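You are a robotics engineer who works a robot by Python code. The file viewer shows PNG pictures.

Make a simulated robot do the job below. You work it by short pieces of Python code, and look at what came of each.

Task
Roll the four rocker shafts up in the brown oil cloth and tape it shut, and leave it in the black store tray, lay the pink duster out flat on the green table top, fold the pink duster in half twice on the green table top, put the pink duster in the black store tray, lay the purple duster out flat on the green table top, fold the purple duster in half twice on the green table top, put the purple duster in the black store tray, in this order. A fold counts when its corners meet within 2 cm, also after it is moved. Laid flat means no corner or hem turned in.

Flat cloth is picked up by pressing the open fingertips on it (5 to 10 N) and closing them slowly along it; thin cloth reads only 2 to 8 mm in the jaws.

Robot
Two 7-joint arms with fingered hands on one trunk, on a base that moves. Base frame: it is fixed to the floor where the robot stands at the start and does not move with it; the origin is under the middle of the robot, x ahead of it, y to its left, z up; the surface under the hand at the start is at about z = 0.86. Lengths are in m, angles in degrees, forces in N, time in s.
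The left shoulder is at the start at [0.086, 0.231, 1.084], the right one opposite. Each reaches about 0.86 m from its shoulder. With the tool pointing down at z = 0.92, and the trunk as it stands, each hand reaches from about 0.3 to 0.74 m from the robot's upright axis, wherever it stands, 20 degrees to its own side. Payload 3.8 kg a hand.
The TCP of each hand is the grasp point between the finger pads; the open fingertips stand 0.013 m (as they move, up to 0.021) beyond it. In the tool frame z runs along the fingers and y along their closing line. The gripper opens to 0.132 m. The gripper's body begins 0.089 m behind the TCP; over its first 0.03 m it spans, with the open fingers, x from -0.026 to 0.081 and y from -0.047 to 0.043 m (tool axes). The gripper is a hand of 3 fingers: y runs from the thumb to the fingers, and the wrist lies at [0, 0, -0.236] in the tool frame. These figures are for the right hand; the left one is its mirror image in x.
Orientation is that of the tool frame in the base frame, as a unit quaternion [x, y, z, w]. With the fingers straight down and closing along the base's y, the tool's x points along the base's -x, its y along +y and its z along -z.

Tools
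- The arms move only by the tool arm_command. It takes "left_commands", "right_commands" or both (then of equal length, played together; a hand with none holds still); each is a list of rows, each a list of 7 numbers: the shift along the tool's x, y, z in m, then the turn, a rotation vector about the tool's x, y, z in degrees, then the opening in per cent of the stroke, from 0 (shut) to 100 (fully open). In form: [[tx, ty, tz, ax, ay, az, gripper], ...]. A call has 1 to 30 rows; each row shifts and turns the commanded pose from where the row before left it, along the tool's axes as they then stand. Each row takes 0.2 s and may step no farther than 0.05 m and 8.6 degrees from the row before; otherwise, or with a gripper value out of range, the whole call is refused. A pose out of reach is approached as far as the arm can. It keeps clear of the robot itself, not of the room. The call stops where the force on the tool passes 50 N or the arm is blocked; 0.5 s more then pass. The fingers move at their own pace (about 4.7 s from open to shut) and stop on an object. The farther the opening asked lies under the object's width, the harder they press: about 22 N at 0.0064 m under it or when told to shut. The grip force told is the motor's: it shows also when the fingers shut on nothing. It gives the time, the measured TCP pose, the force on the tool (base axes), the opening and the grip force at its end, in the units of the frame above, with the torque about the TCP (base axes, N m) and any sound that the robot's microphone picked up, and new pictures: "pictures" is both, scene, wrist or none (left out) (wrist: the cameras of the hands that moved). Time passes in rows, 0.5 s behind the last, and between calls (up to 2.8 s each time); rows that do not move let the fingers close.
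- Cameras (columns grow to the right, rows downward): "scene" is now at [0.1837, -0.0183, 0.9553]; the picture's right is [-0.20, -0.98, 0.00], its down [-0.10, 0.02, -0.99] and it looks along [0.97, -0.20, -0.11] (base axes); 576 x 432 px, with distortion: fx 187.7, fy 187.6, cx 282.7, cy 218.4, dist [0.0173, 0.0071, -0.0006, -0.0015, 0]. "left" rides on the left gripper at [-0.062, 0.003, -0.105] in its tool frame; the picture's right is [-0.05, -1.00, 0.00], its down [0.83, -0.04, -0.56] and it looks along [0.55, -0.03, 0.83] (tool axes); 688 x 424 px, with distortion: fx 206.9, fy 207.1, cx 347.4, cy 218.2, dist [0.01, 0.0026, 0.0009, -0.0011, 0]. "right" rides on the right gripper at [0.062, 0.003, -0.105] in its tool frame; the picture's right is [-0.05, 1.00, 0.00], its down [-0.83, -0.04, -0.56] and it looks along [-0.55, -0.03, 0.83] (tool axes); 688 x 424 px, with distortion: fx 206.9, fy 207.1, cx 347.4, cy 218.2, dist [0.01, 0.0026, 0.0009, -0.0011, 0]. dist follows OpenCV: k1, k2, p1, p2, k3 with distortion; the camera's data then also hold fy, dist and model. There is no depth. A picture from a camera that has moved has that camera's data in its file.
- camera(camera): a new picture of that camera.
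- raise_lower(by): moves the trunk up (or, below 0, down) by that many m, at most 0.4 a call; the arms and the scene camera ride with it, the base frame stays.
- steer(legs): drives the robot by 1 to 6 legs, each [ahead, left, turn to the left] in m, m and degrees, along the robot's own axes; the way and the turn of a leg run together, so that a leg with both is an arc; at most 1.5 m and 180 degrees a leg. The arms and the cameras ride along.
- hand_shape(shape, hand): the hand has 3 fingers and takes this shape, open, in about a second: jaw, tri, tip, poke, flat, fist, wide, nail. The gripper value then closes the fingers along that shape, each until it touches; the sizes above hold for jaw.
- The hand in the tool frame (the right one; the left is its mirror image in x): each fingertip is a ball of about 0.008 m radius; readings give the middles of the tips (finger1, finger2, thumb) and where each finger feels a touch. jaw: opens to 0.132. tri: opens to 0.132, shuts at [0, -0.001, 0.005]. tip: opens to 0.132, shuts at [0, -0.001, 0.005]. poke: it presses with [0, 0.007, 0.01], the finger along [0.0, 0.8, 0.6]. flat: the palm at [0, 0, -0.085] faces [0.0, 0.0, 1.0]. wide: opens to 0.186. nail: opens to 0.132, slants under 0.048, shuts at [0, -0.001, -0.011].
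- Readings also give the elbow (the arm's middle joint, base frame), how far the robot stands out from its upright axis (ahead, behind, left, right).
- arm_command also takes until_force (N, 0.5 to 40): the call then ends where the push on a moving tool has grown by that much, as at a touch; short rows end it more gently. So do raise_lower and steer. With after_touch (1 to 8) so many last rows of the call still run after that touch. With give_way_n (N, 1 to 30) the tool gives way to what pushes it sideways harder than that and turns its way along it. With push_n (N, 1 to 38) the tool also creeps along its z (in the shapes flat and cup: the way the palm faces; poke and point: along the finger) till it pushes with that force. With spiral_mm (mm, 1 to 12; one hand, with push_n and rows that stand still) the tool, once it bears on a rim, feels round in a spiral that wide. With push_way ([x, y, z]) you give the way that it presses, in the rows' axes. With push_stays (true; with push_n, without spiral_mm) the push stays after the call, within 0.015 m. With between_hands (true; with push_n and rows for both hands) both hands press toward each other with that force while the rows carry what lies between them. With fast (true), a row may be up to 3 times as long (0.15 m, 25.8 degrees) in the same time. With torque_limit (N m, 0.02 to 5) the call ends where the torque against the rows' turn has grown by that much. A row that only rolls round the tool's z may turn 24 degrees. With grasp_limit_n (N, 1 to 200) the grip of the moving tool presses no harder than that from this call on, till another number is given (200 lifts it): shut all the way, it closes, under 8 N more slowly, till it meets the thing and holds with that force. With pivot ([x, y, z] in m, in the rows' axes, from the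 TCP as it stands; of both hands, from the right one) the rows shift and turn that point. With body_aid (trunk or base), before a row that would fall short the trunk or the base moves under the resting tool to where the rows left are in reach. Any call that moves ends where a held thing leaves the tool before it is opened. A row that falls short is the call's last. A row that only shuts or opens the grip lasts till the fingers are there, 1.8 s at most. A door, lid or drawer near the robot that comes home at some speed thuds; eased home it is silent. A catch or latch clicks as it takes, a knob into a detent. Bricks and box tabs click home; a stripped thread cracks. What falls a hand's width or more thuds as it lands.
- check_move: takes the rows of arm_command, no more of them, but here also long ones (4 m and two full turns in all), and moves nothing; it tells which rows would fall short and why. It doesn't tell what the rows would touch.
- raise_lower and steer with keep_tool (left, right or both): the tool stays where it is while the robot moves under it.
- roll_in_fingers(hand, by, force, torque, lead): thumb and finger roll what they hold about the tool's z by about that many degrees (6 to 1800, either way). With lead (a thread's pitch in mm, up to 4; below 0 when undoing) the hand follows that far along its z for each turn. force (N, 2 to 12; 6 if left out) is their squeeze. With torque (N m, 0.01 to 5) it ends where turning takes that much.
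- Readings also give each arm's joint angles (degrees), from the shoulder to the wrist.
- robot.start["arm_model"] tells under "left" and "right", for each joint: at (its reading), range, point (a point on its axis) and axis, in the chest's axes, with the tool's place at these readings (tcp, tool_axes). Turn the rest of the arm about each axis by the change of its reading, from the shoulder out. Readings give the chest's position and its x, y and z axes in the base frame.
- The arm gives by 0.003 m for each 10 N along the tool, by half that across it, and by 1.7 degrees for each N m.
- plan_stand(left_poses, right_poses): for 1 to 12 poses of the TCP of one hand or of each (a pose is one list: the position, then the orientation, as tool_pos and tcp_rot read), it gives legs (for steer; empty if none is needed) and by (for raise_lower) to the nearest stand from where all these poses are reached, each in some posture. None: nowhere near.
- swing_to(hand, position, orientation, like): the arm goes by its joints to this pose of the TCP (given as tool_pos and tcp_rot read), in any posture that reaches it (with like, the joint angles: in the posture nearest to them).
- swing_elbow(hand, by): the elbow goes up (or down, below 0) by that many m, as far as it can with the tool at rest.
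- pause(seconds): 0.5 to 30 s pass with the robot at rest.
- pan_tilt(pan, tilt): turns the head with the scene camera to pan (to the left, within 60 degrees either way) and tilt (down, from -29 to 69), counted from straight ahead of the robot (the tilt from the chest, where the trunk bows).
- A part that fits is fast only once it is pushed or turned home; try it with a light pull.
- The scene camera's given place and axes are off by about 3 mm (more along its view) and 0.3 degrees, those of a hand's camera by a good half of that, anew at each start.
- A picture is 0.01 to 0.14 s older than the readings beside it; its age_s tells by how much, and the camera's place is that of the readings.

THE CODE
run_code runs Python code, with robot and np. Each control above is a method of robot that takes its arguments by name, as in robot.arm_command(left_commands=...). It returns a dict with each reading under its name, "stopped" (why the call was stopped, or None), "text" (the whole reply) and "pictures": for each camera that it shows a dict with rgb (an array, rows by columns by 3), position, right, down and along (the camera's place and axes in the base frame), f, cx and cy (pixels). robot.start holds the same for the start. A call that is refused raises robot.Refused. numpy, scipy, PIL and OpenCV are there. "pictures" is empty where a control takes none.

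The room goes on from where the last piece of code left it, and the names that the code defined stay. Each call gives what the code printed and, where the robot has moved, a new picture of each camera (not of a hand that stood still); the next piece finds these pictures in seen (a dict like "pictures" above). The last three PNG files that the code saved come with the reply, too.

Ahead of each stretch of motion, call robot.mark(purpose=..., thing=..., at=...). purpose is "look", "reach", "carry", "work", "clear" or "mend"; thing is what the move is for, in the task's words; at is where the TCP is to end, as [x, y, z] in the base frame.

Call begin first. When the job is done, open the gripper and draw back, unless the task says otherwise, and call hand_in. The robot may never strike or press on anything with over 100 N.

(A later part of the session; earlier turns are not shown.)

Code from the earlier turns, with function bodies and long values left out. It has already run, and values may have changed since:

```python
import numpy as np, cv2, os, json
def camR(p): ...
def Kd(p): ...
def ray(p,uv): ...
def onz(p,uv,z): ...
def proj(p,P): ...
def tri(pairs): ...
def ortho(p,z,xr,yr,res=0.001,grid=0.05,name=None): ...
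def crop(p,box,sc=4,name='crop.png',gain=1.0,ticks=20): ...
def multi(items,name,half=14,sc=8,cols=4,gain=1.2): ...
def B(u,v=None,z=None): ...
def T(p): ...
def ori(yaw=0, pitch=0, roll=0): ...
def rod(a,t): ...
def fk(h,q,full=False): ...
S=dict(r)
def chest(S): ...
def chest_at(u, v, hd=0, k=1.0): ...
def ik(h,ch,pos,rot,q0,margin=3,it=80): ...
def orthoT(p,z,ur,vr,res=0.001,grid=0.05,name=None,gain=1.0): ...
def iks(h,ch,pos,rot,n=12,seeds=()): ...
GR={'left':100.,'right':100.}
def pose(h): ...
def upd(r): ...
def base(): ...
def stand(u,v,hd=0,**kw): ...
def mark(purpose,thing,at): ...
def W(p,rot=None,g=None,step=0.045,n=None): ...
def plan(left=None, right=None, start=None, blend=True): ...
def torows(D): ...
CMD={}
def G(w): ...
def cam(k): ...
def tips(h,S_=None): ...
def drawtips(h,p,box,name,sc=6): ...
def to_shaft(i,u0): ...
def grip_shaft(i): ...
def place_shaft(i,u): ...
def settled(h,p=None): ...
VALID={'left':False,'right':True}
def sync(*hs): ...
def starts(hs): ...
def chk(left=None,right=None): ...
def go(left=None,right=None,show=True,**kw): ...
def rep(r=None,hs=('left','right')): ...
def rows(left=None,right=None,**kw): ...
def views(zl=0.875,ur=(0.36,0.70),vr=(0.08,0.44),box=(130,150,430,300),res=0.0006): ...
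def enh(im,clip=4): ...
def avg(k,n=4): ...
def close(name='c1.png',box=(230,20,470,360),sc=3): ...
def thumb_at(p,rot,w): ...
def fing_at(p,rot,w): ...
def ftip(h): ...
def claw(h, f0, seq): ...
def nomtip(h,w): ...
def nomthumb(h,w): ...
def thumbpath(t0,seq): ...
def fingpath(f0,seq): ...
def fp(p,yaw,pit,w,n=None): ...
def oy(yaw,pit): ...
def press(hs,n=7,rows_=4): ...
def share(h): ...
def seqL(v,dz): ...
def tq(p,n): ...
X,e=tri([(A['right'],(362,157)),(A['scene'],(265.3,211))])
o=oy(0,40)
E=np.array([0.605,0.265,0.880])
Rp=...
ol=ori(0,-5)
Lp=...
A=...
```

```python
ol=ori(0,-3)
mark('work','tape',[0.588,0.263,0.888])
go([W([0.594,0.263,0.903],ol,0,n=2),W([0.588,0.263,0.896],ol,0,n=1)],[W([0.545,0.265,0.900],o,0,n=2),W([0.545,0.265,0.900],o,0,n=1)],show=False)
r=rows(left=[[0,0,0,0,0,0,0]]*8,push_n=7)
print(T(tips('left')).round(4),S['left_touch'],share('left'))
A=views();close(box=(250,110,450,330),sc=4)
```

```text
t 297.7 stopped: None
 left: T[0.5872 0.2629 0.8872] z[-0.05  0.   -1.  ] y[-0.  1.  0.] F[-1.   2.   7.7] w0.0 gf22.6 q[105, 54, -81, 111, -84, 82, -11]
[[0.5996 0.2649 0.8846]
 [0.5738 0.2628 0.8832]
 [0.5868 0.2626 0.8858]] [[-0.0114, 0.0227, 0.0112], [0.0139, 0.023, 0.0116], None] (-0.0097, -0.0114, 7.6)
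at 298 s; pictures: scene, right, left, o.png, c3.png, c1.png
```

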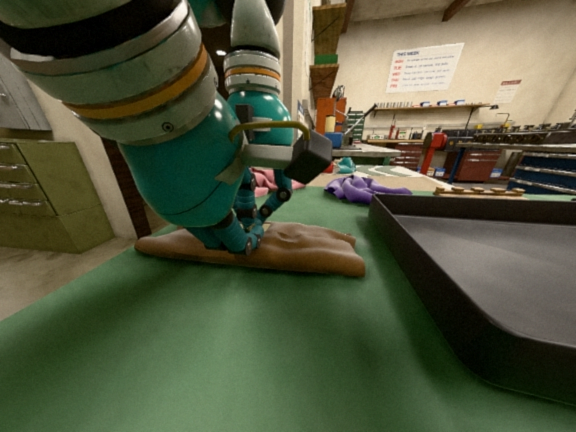

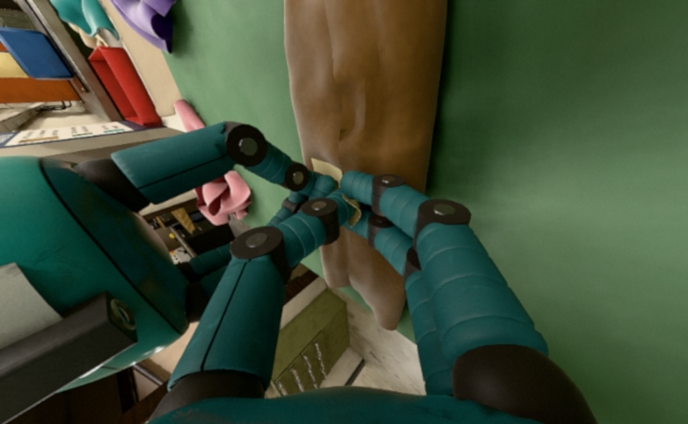

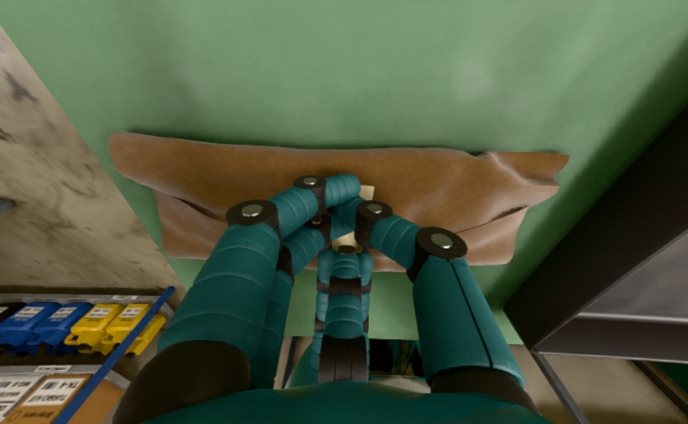

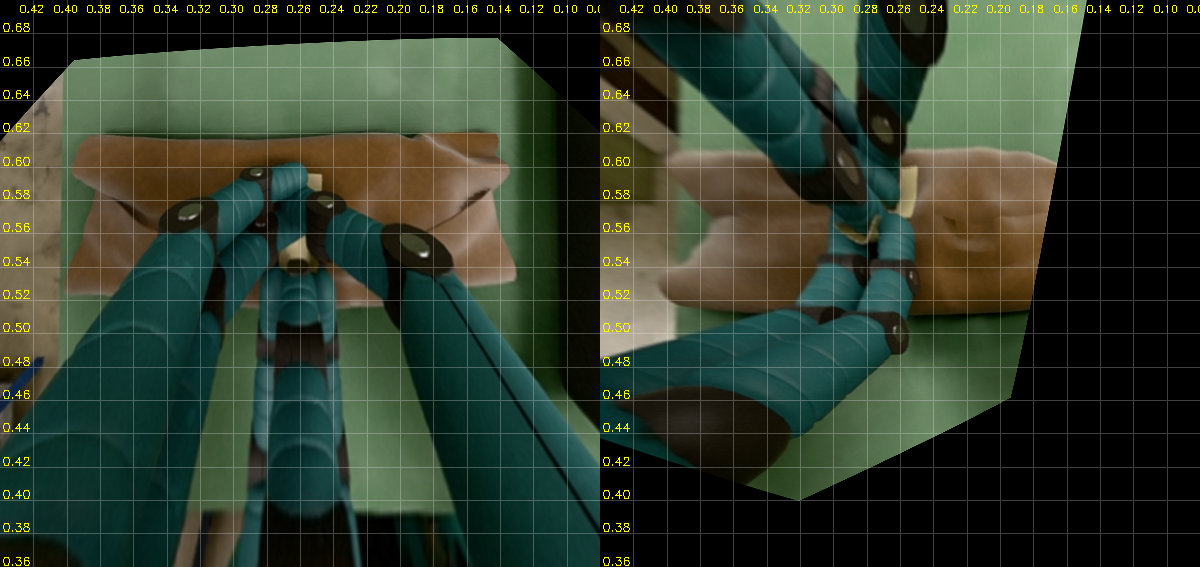

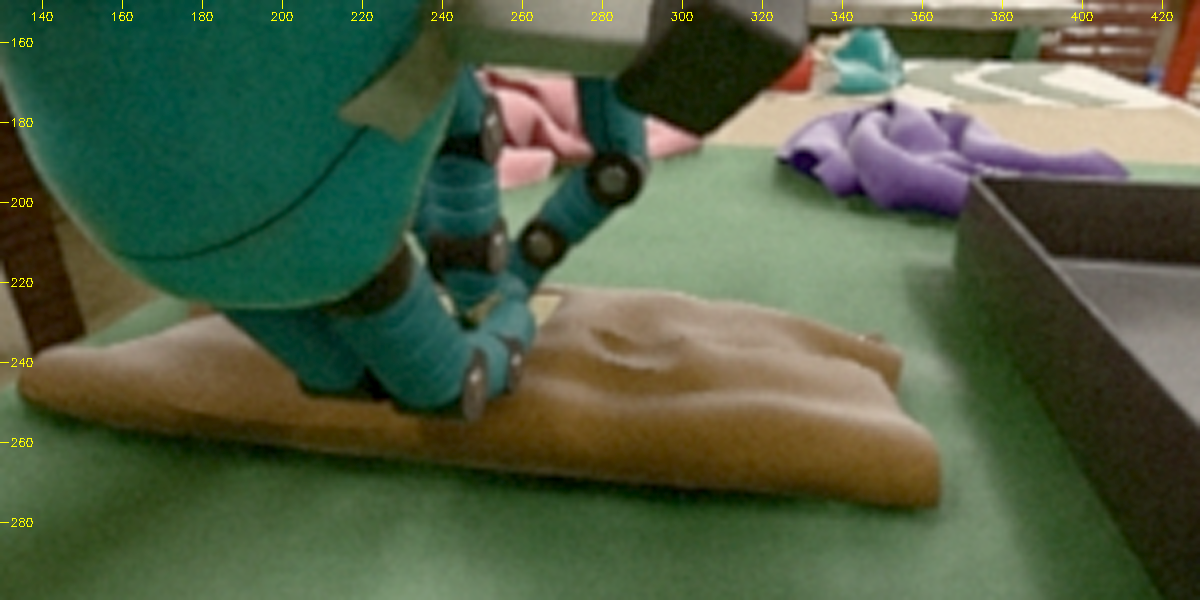

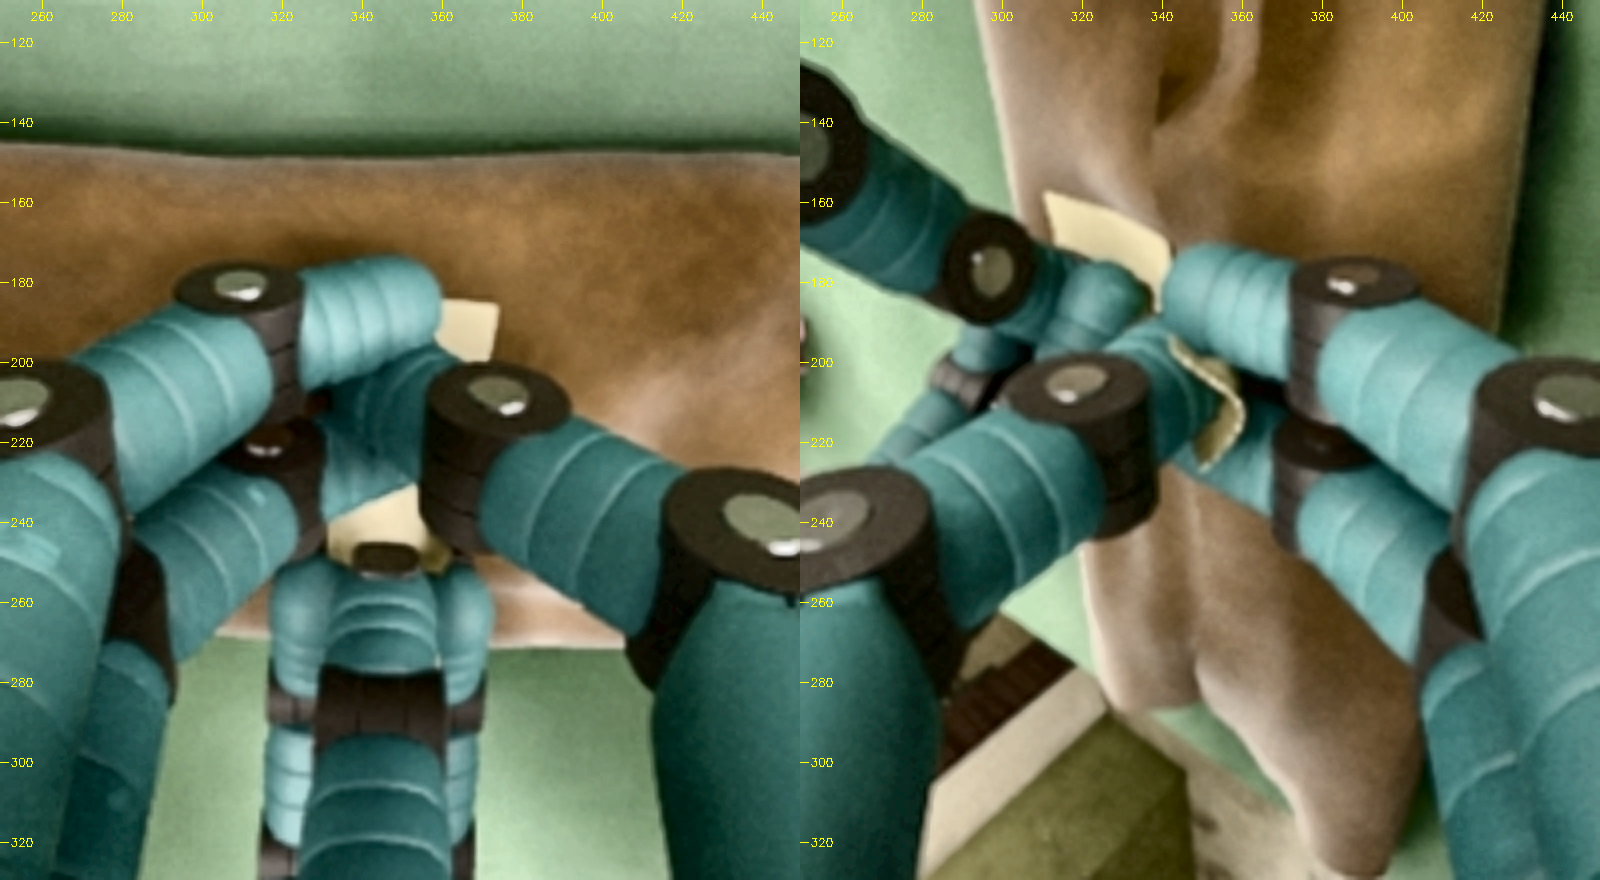

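```python
mark('clear','tape',[0.51,0.25,0.94])
go(None,[W([0.549,0.265,0.906],o,G(0.013),n=1),W([0.549,0.265,0.906],o,G(0.013),n=1),W([0.528,0.265,0.912],o,G(0.013),n=3),W([0.515,0.24,0.935],oy(0,30),G(0.013),n=2)])
A=views();close(box=(250,110,450,330),sc=4)
```

```text
t 299.7 stopped: None
 right: T[0.5157 0.2405 0.9348] z[ 0.5  -0.   -0.86] y[-0.86  0.   -0.5 ] F[ 0.4 -0.5 -0.1] w0.0126 gf0.1 q[120, 23, -83, 123, 70, -96, -53]
at 300 s; pictures: scene, right, o.png, c3.png, c1.png
```

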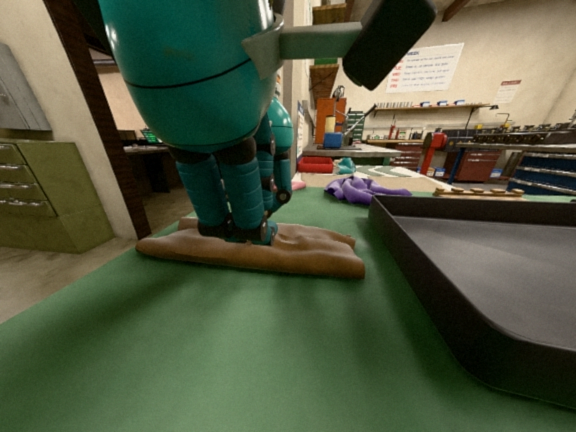

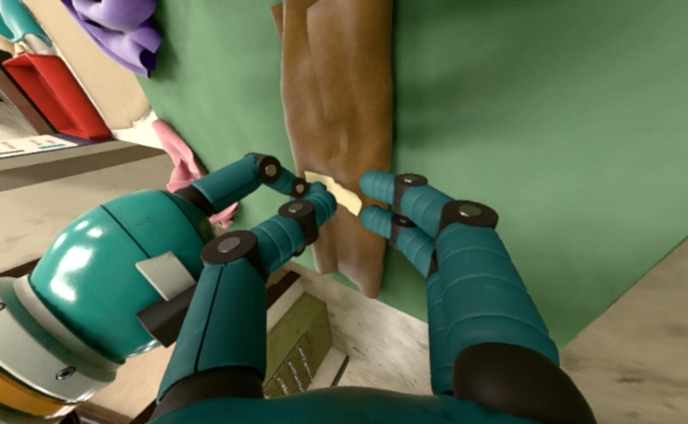

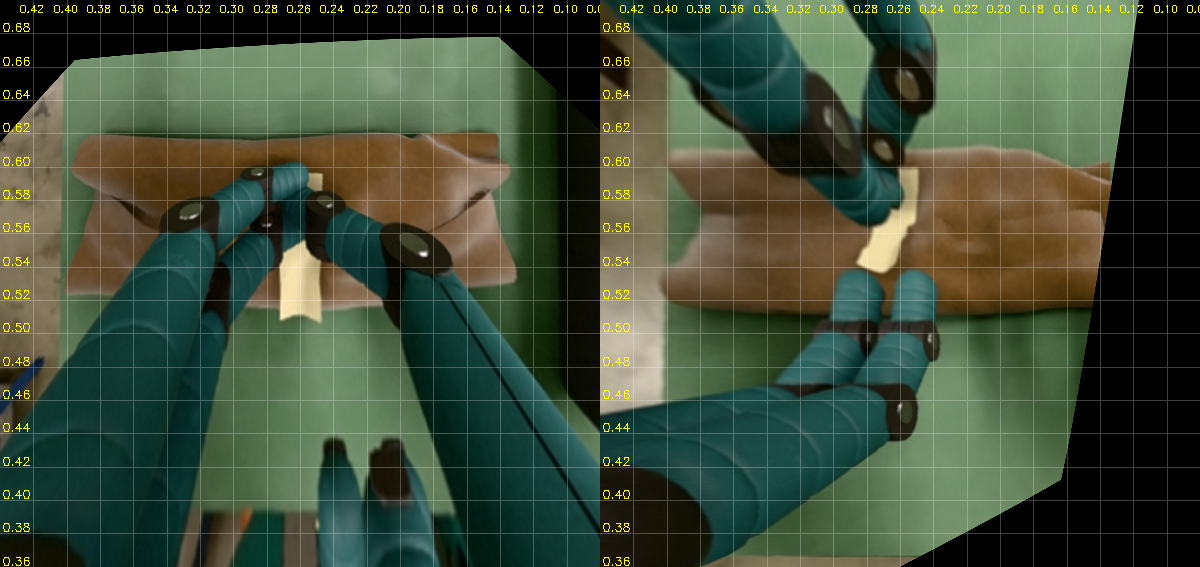

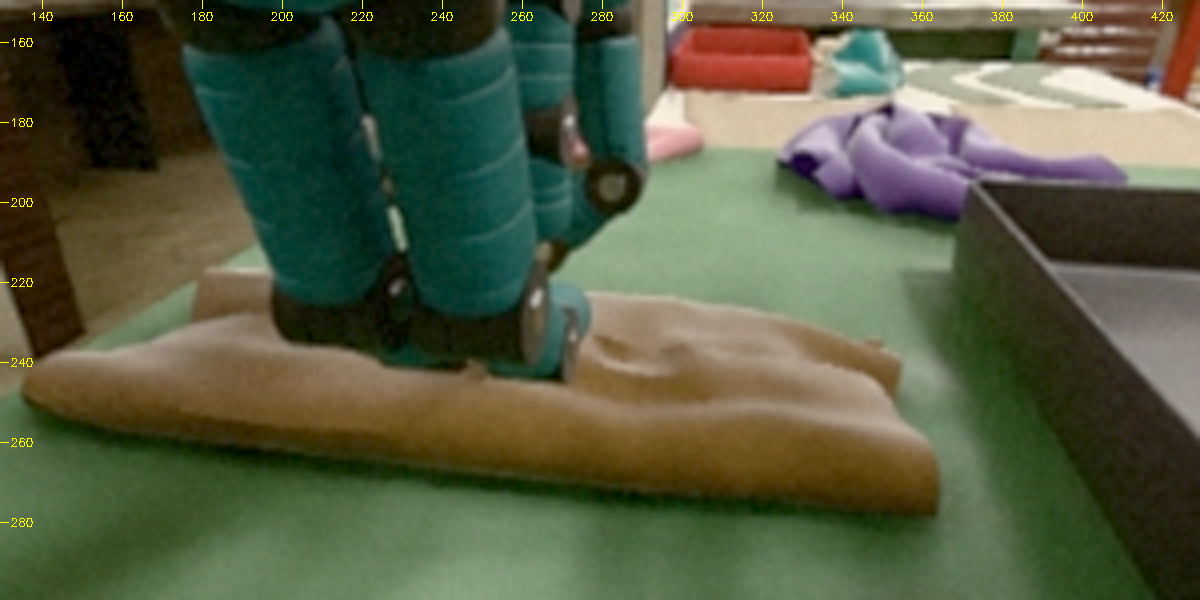

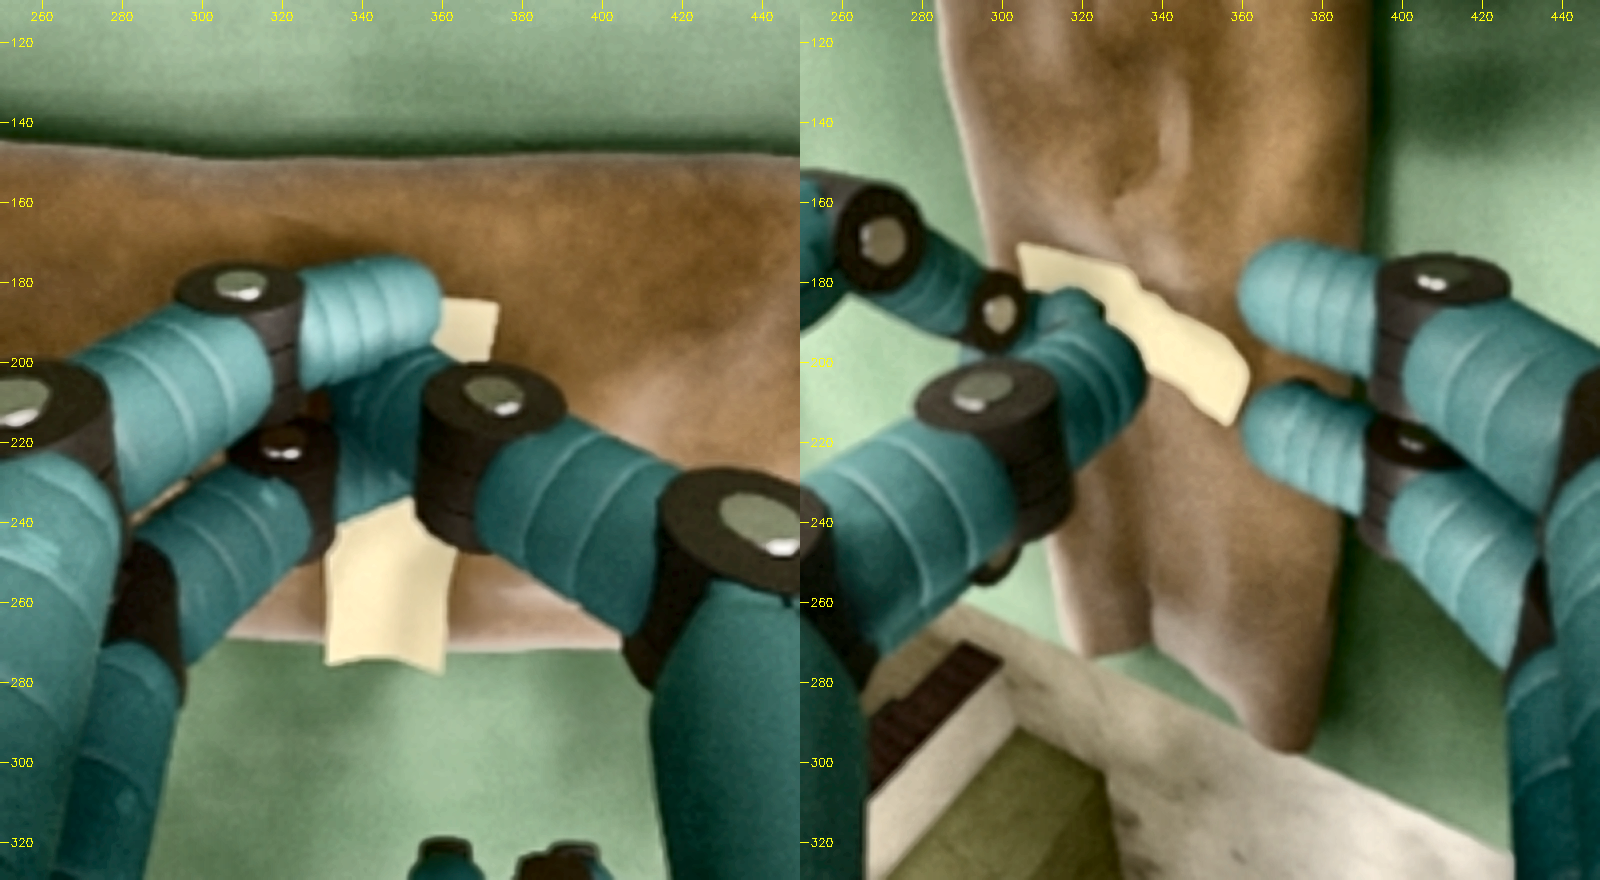

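```python
sync('left')
mark('work','tape',[0.553,0.261,0.886])
ol=ori(0,0)
go([W([0.586,0.262,0.894],ol,0,n=2),W([0.556,0.261,0.894],ol,0,n=5)],[W([0.515,0.19,0.96],oy(0,20),G(0.10),n=2),W([0.54,0.13,0.975],oy(0,5),G(0.10),n=5)],show=False)
r=rows(left=[[0,0,0,0,0,0,0]]*7,push_n=7)
print(T(tips('left')).round(4),share('left'))
A=views();close(box=(250,110,450,330),sc=4)
```

```text
t 303.0 stopped: None
 left: T[0.5555 0.2613 0.8876] z[-0. -0. -1.] y[-0.  1. -0.] F[-0.3  1.1  7.7] w0.0 gf22.1 q[105, 55, -81, 120, -88, 81, -3]
[[0.5668 0.2634 0.8851]
 [0.544  0.2581 0.8839]
 [0.5555 0.2619 0.8865]] (0.005, -0.002, 7.7)
at 303 s; pictures: scene, right, left, o.png, c3.png, c1.png
```

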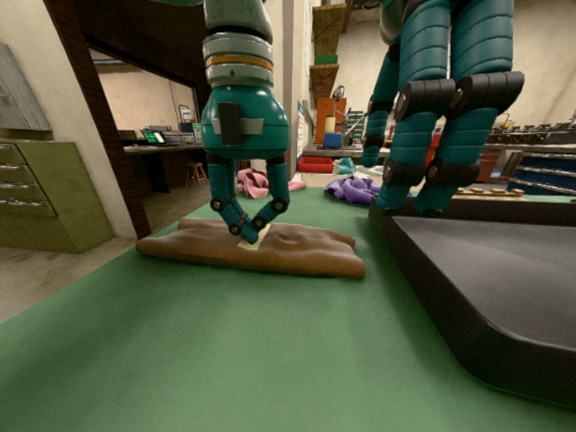

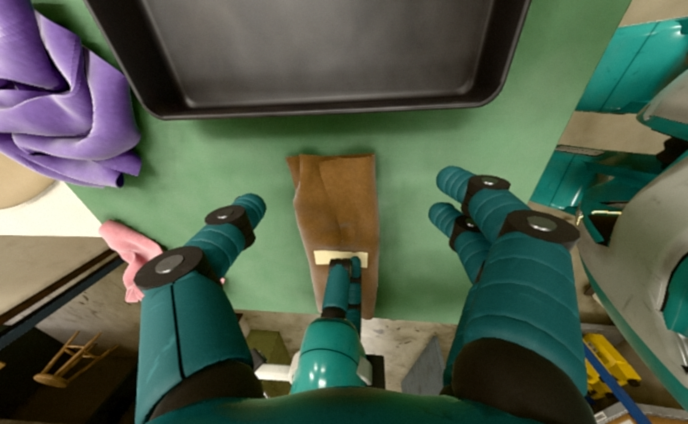

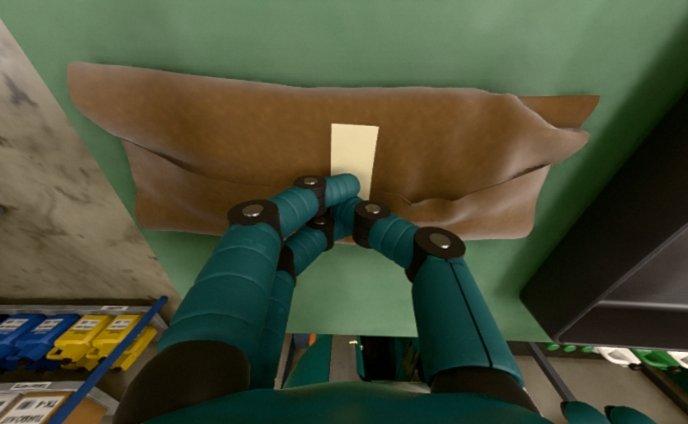

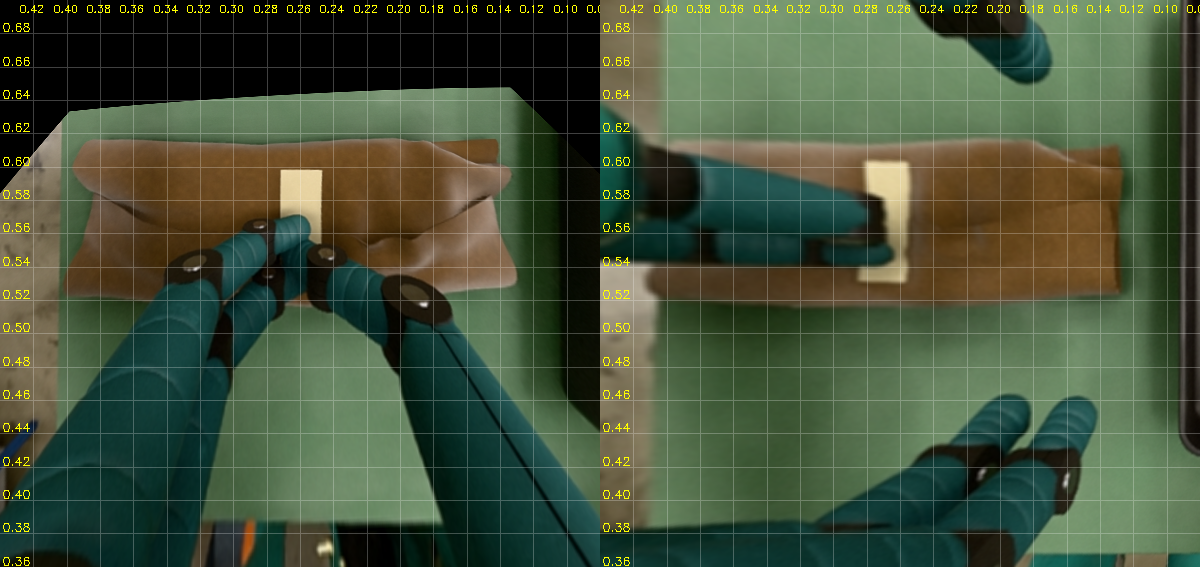

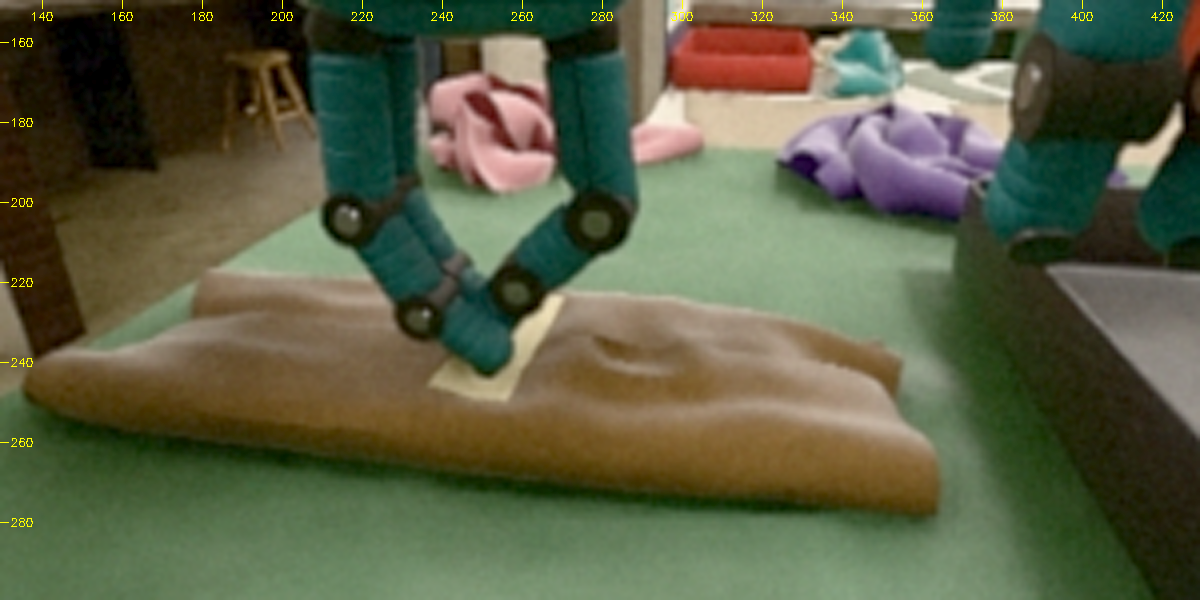

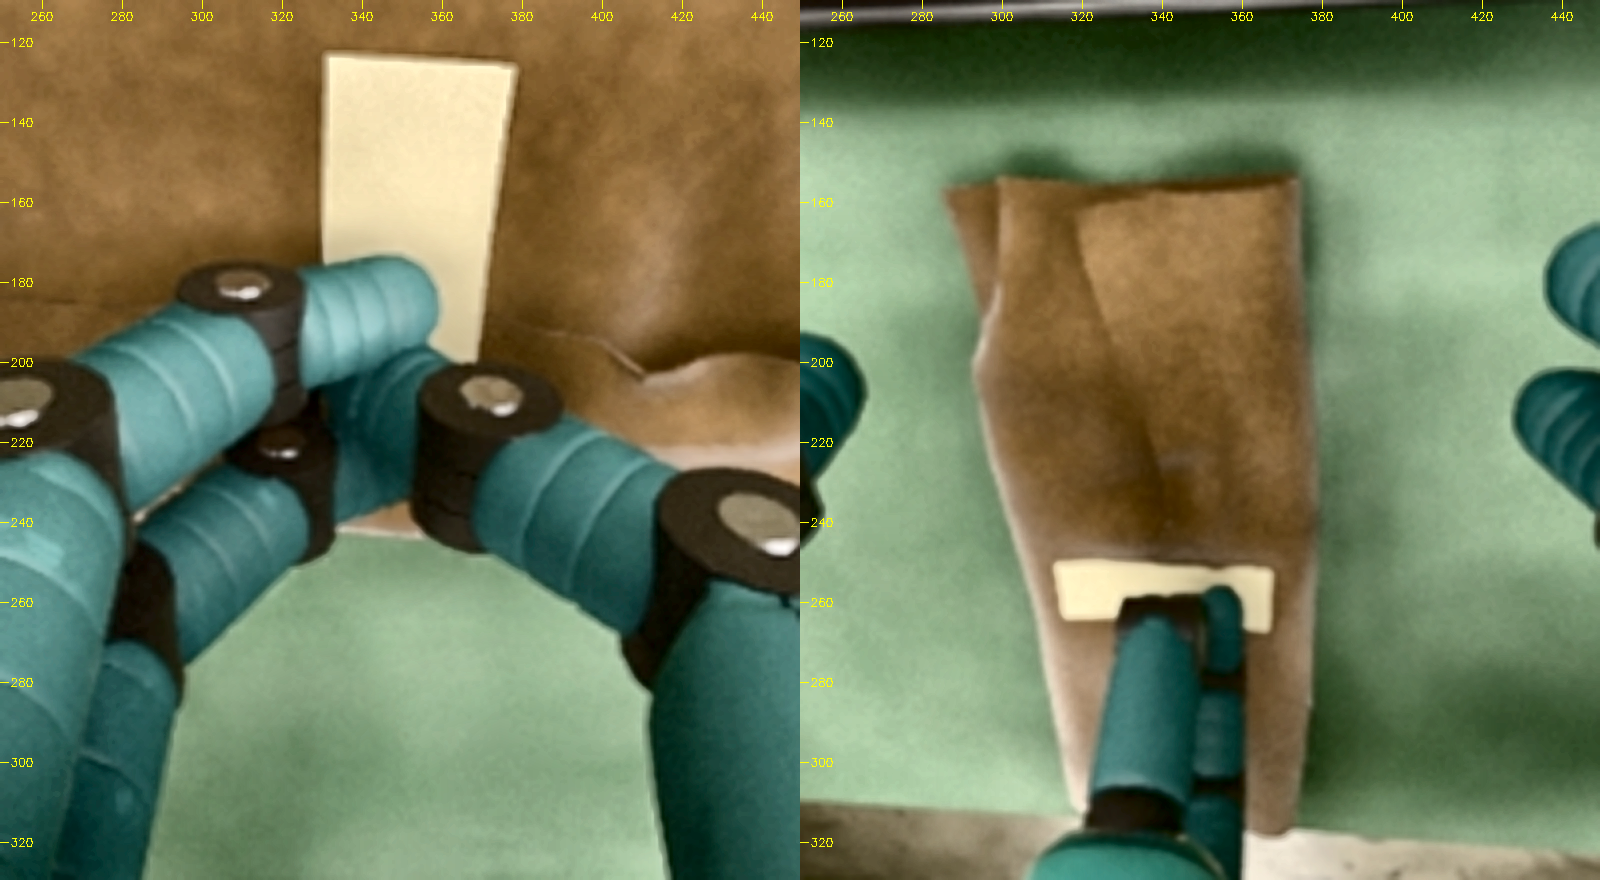

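```python
for u in (0.547,0.580):
    sync('left');p=pose('left')[0]
    mark('work','tape',[u,0.261,0.887])
    go([W([p[0],0.261,0.895],ol,0,n=1),W([u,0.2605,0.895],ol,0,n=2 if u>0.56 else 1)],None,show=False)
    r=rows(left=[[0,0,0,0,0,0,0]]*6,push_n=9)
    print(T(tips('left')).round(4),share('left'))
sync('left')
mark('reach','roll',[0.565,0.32,0.93])
go([W([0.58,0.262,0.91],ol,0,n=1),W([0.575,0.29,0.935],ori(35,0),G(0.125)),W([0.567,0.322,0.93],ori(90,0),G(0.125))],None)
A=views();close(box=(200,20,480,330),sc=3)
```

```text
t 306.0 stopped: None
 left: T[0.5477 0.26   0.8865] z[ 0.01  0.   -1.  ] y[-0.  1.  0.] F[-0.4  1.2  9. ] w0.0 gf22.3 q[105, 55, -81, 122, -89, 81, 0]
[[0.5595 0.2613 0.8851]
 [0.5358 0.2582 0.8829]
 [0.5476 0.2623 0.8865]] (0.0061, -0.007, 9.0)
t 309.0 stopped: None
 left: T[0.5799 0.2616 0.8863] z[-0.01 -0.   -1.  ] y[ 0.01  1.   -0.  ] F[0.1 1.4 8. ] w0.0 gf21.8 q[104, 54, -80, 115, -88, 82, -8]
[[0.5917 0.2622 0.8838]
 [0.568  0.2584 0.8849]
 [0.5804 0.2638 0.886 ]] (0.0027, 0.0072, 8.0)
t 312.1 stopped: None
 left: T[0.5658 0.3213 0.9264] z[ 0.  0. -1.] y[-1.   -0.01 -0.  ] F[ 0.1 -0.3  0.1] w0.1247 gf0.1 q[108, 68, -79, 123, -82, 83, 79]
at 312 s; pictures: scene, left, o.png, c3.png, c1.png
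```

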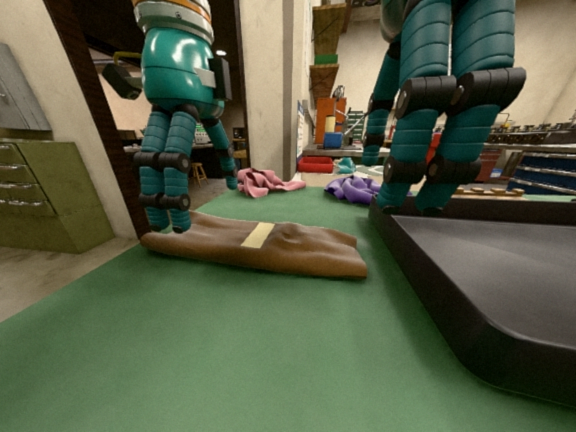

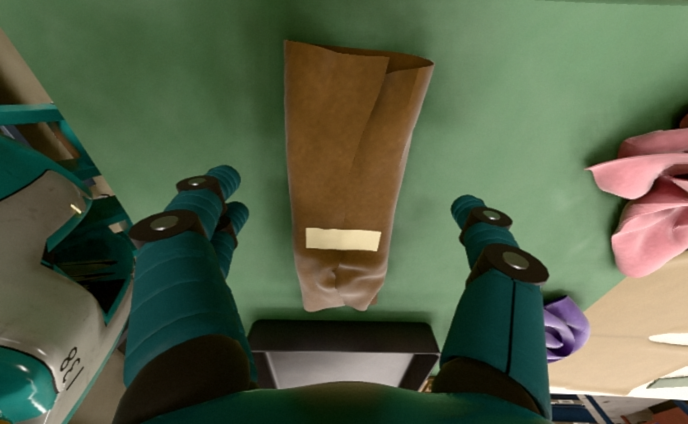

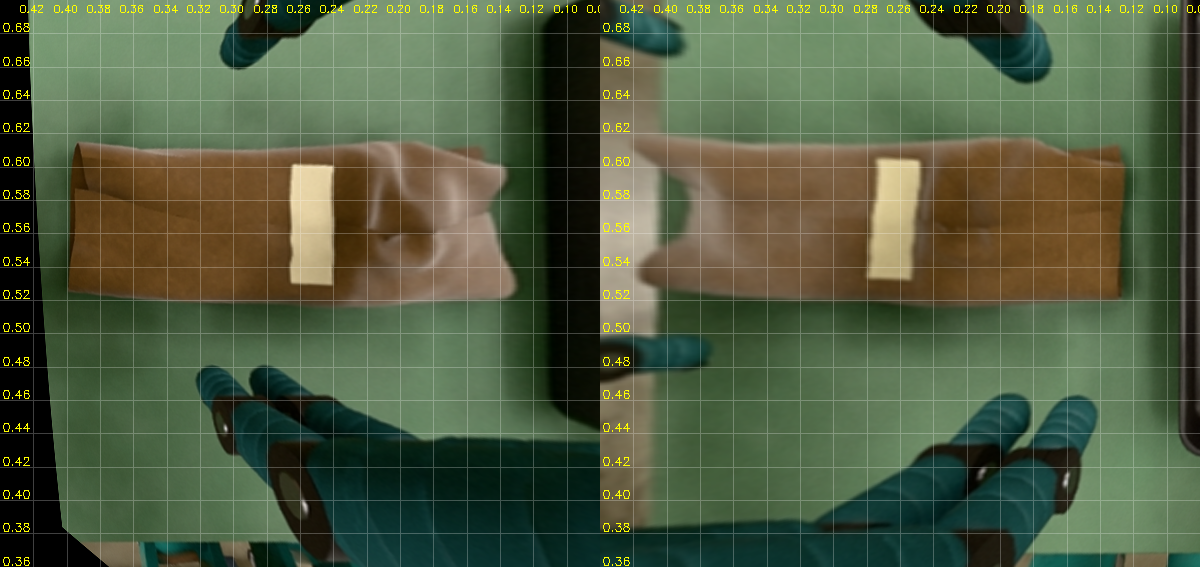

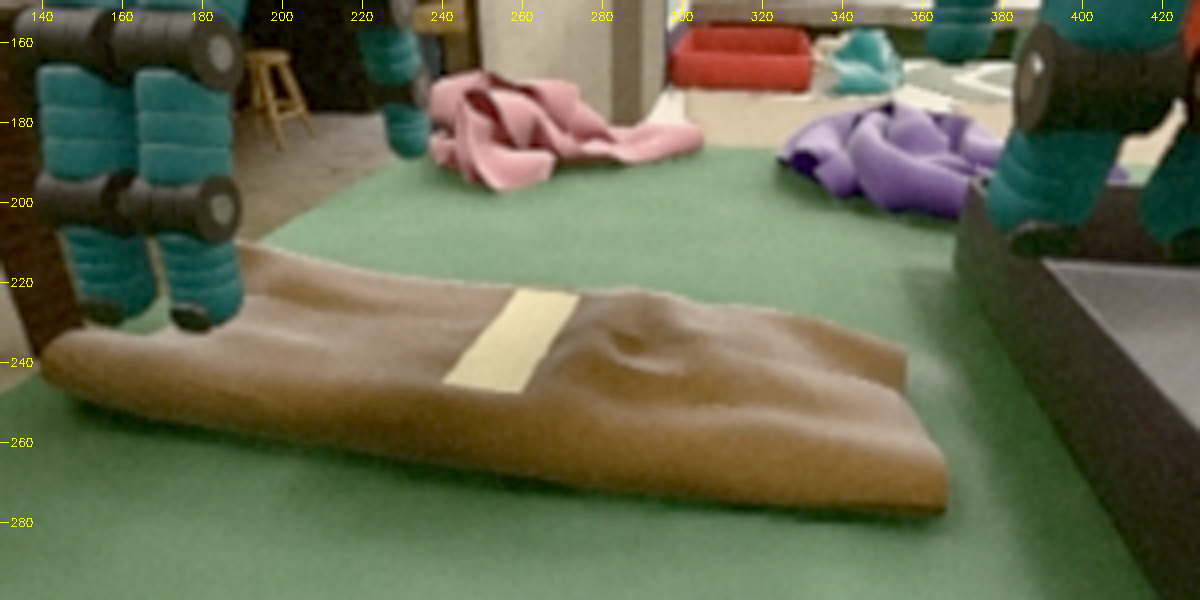

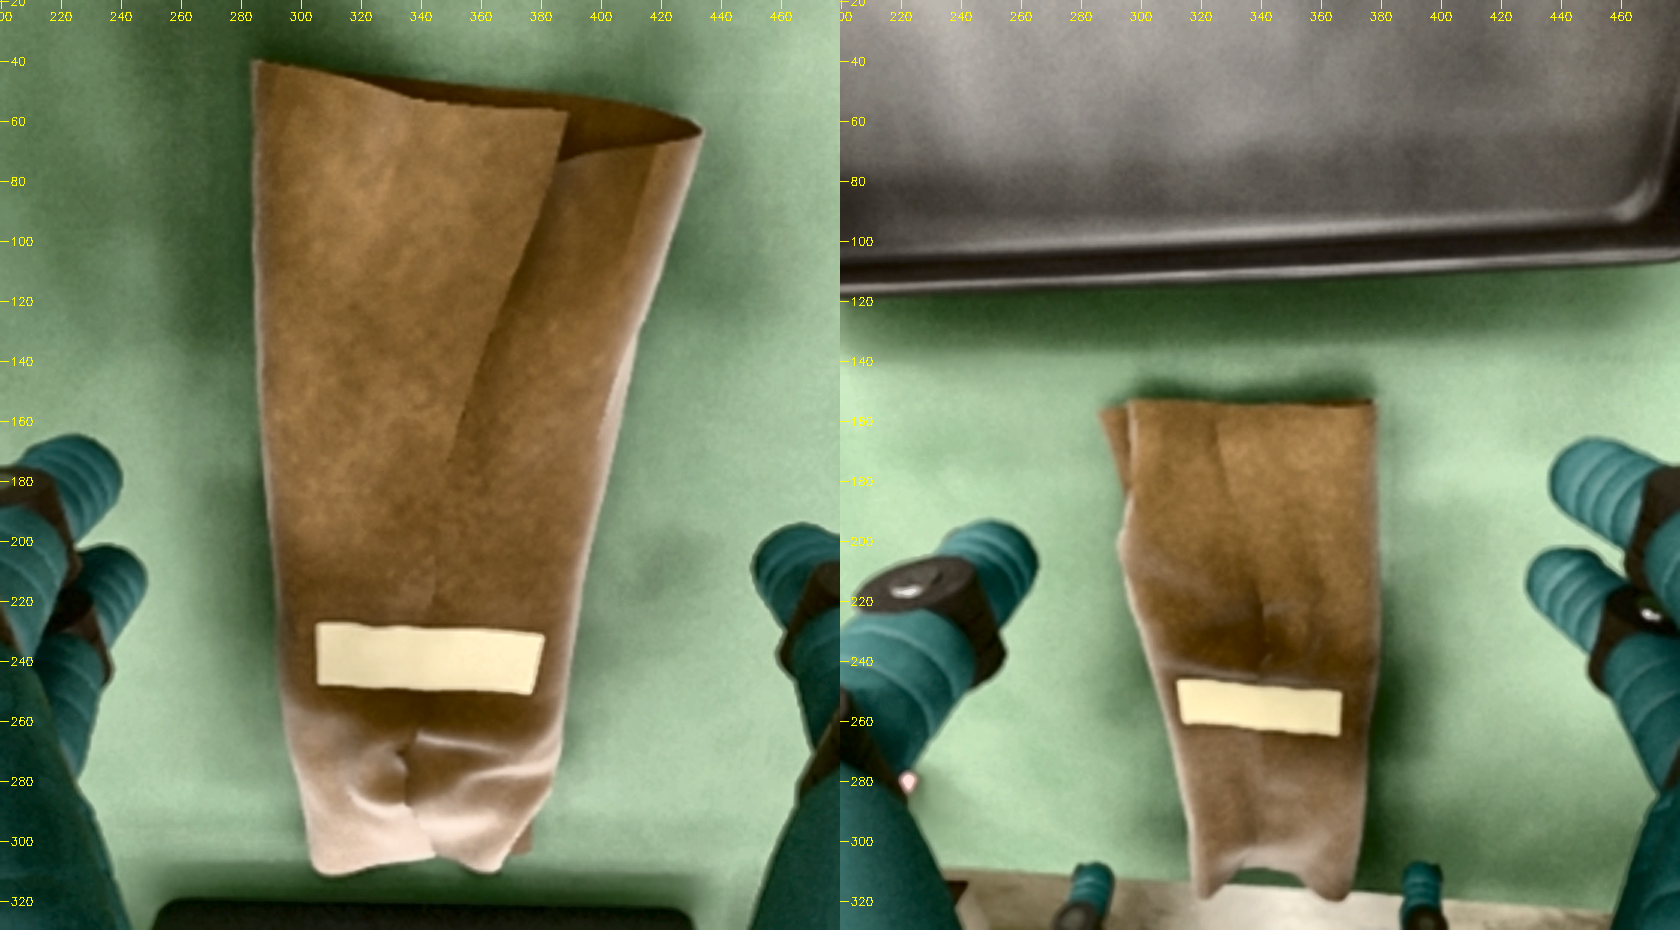

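```python
upd(robot.hand_shape(shape='jaw',hand='right'));GR['right']=100
oL=ori(90,0);oR=ori(90,0)
Lp=[W([0.570,0.322,0.925],oL,G(0.128),n=3),W([0.570,0.322,0.885],oL,G(0.128),n=2),W([0.570,0.322,0.871],oL,G(0.128),n=2)]
Rp=[W([0.570,0.207,0.93],oR,G(0.128),n=3),W([0.570,0.207,0.889],oR,G(0.128),n=2),W([0.570,0.207,0.875],oR,G(0.128),n=2)]
VALID['left']=VALID['right']=True
CMD['right']=pose('right')
if chk(Lp,Rp):
    mark('reach','roll',[0.57,0.207,0.875])
    go(Lp,Rp)
    print(T(tips('left')).round(4),T(tips('right')).round(4))
    A=views()
```

```text
7 ['every row is in reach']
t 314.8 stopped: None
 left: T[0.5695 0.3212 0.8687] z[-0. -0. -1.] y[-1. -0.  0.] F[ 0.6 -0.7  4.3] w0.1273 gf0.0 q[103, 65, -84, 121, -90, 77, 79]
 right: T[0.5695 0.207  0.8741] z[ 0. -0. -1.] y[-1.    0.01 -0.  ] F[ 0.6 -0.3  0.9] w0.1276 gf0.1 q[106, 32, -78, 102, 89, -85, -88]
  > left_touch: [[-0.0123, 0.0734, 0.0116], [0.0112, 0.0735, 0.0117], -]
  > right_touch: [-, [-0.012, 0.0721, 0.0125], -]
[[0.4957 0.3329 0.8648]
 [0.4965 0.3088 0.8643]
 [0.6422 0.3214 0.8647]] [[0.4973 0.1963 0.869 ]
 [0.4982 0.2198 0.8685]
 [0.6425 0.2068 0.8703]]
at 315 s; pictures: scene, right, left, o.png, c3.png
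```

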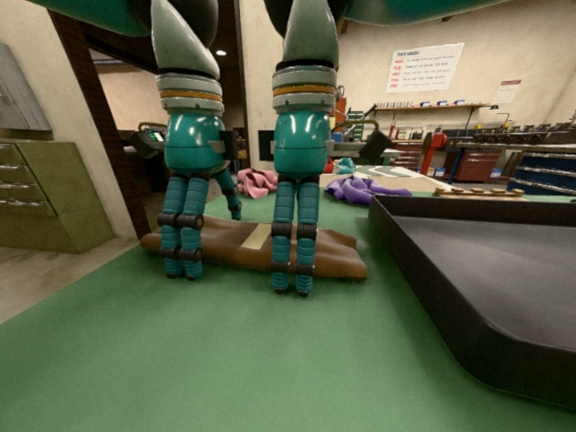

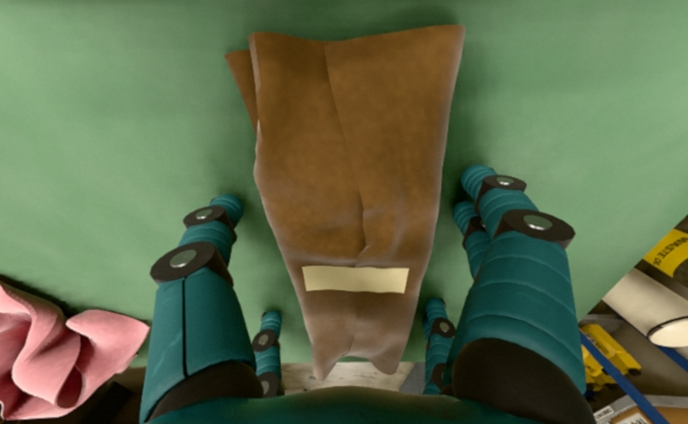

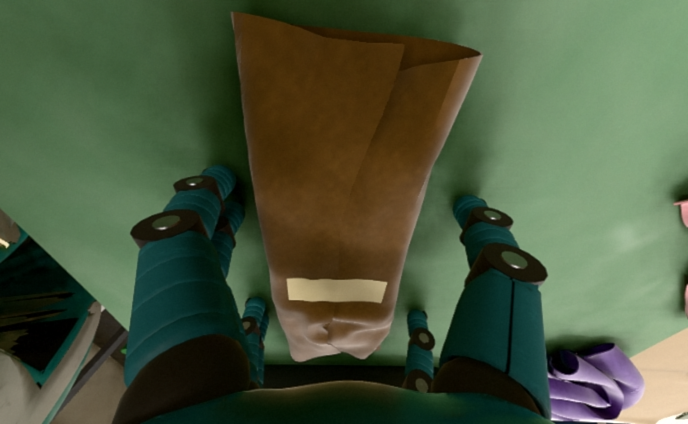

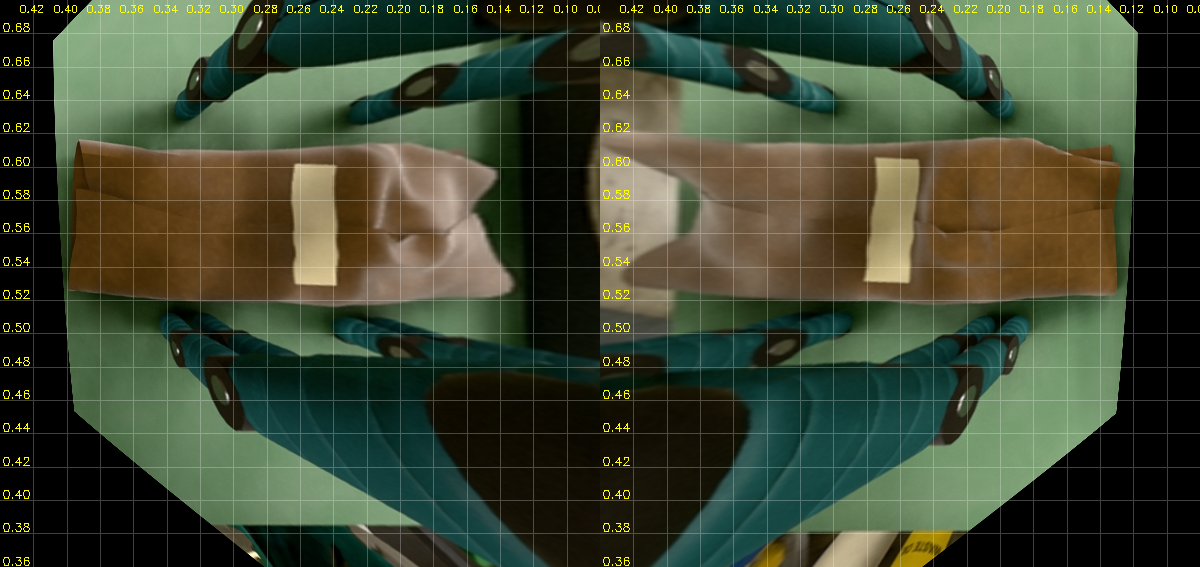

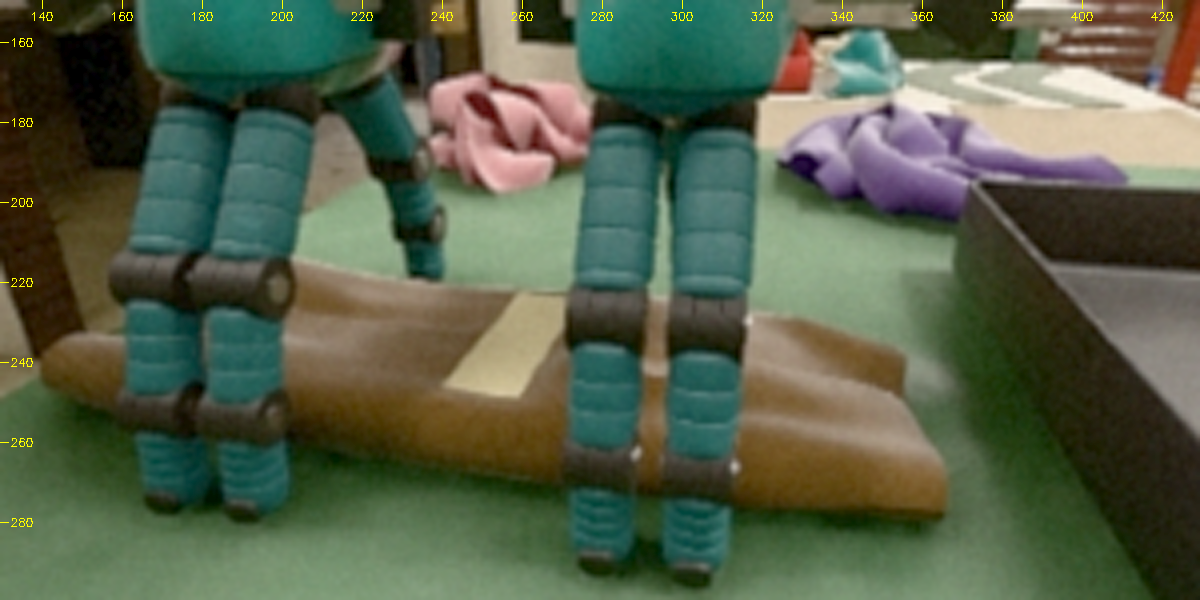

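```python
mark('reach','roll',[0.57,0.207,0.875])
go([W([0.571,0.322,0.873],oL,G(0.10),n=3),W([0.572,0.322,0.873],oL,G(0.075),n=4),W(None,oL,G(0.055),n=5)],
   [W([0.571,0.207,0.8755],oR,G(0.10),n=3),W([0.572,0.207,0.8755],oR,G(0.075),n=4),W(None,oR,G(0.055),n=5)],grasp_limit_n=12)
print(T(tips('left')).round(4),T(tips('right')).round(4))
A=views()
```

```text
t 317.9 stopped: None
 left: T[0.5694 0.3207 0.871 ] z[-0.01 -0.   -1.  ] y[-1.   -0.01  0.01] F[-2.2  0.   2.6] w0.0725 gf11.9 q[103, 65, -84, 121, -89, 78, 79]
 right: T[0.5698 0.2064 0.8754] z[-0.01 -0.   -1.  ] y[-1.    0.    0.01] F[-2.6 -1.8  1.5] w0.0566 gf5.4 q[106, 32, -78, 101, 89, -86, -89]
  > left_touch: [[-0.0117, 0.0478, 0.0144], [0.012, 0.0473, 0.0141], [-0.0001, -0.0371, 0.0042]]
  > right_touch: [-, [-0.016, 0.0377, 0.014], -]
[[0.5231 0.3326 0.8664]
 [0.5246 0.3076 0.866 ]
 [0.6157 0.3212 0.8664]] [[0.5334 0.1944 0.8705]
 [0.5322 0.2185 0.8704]
 [0.6066 0.2064 0.8717]]
at 318 s; pictures: scene, right, left, o.png, c3.png
```

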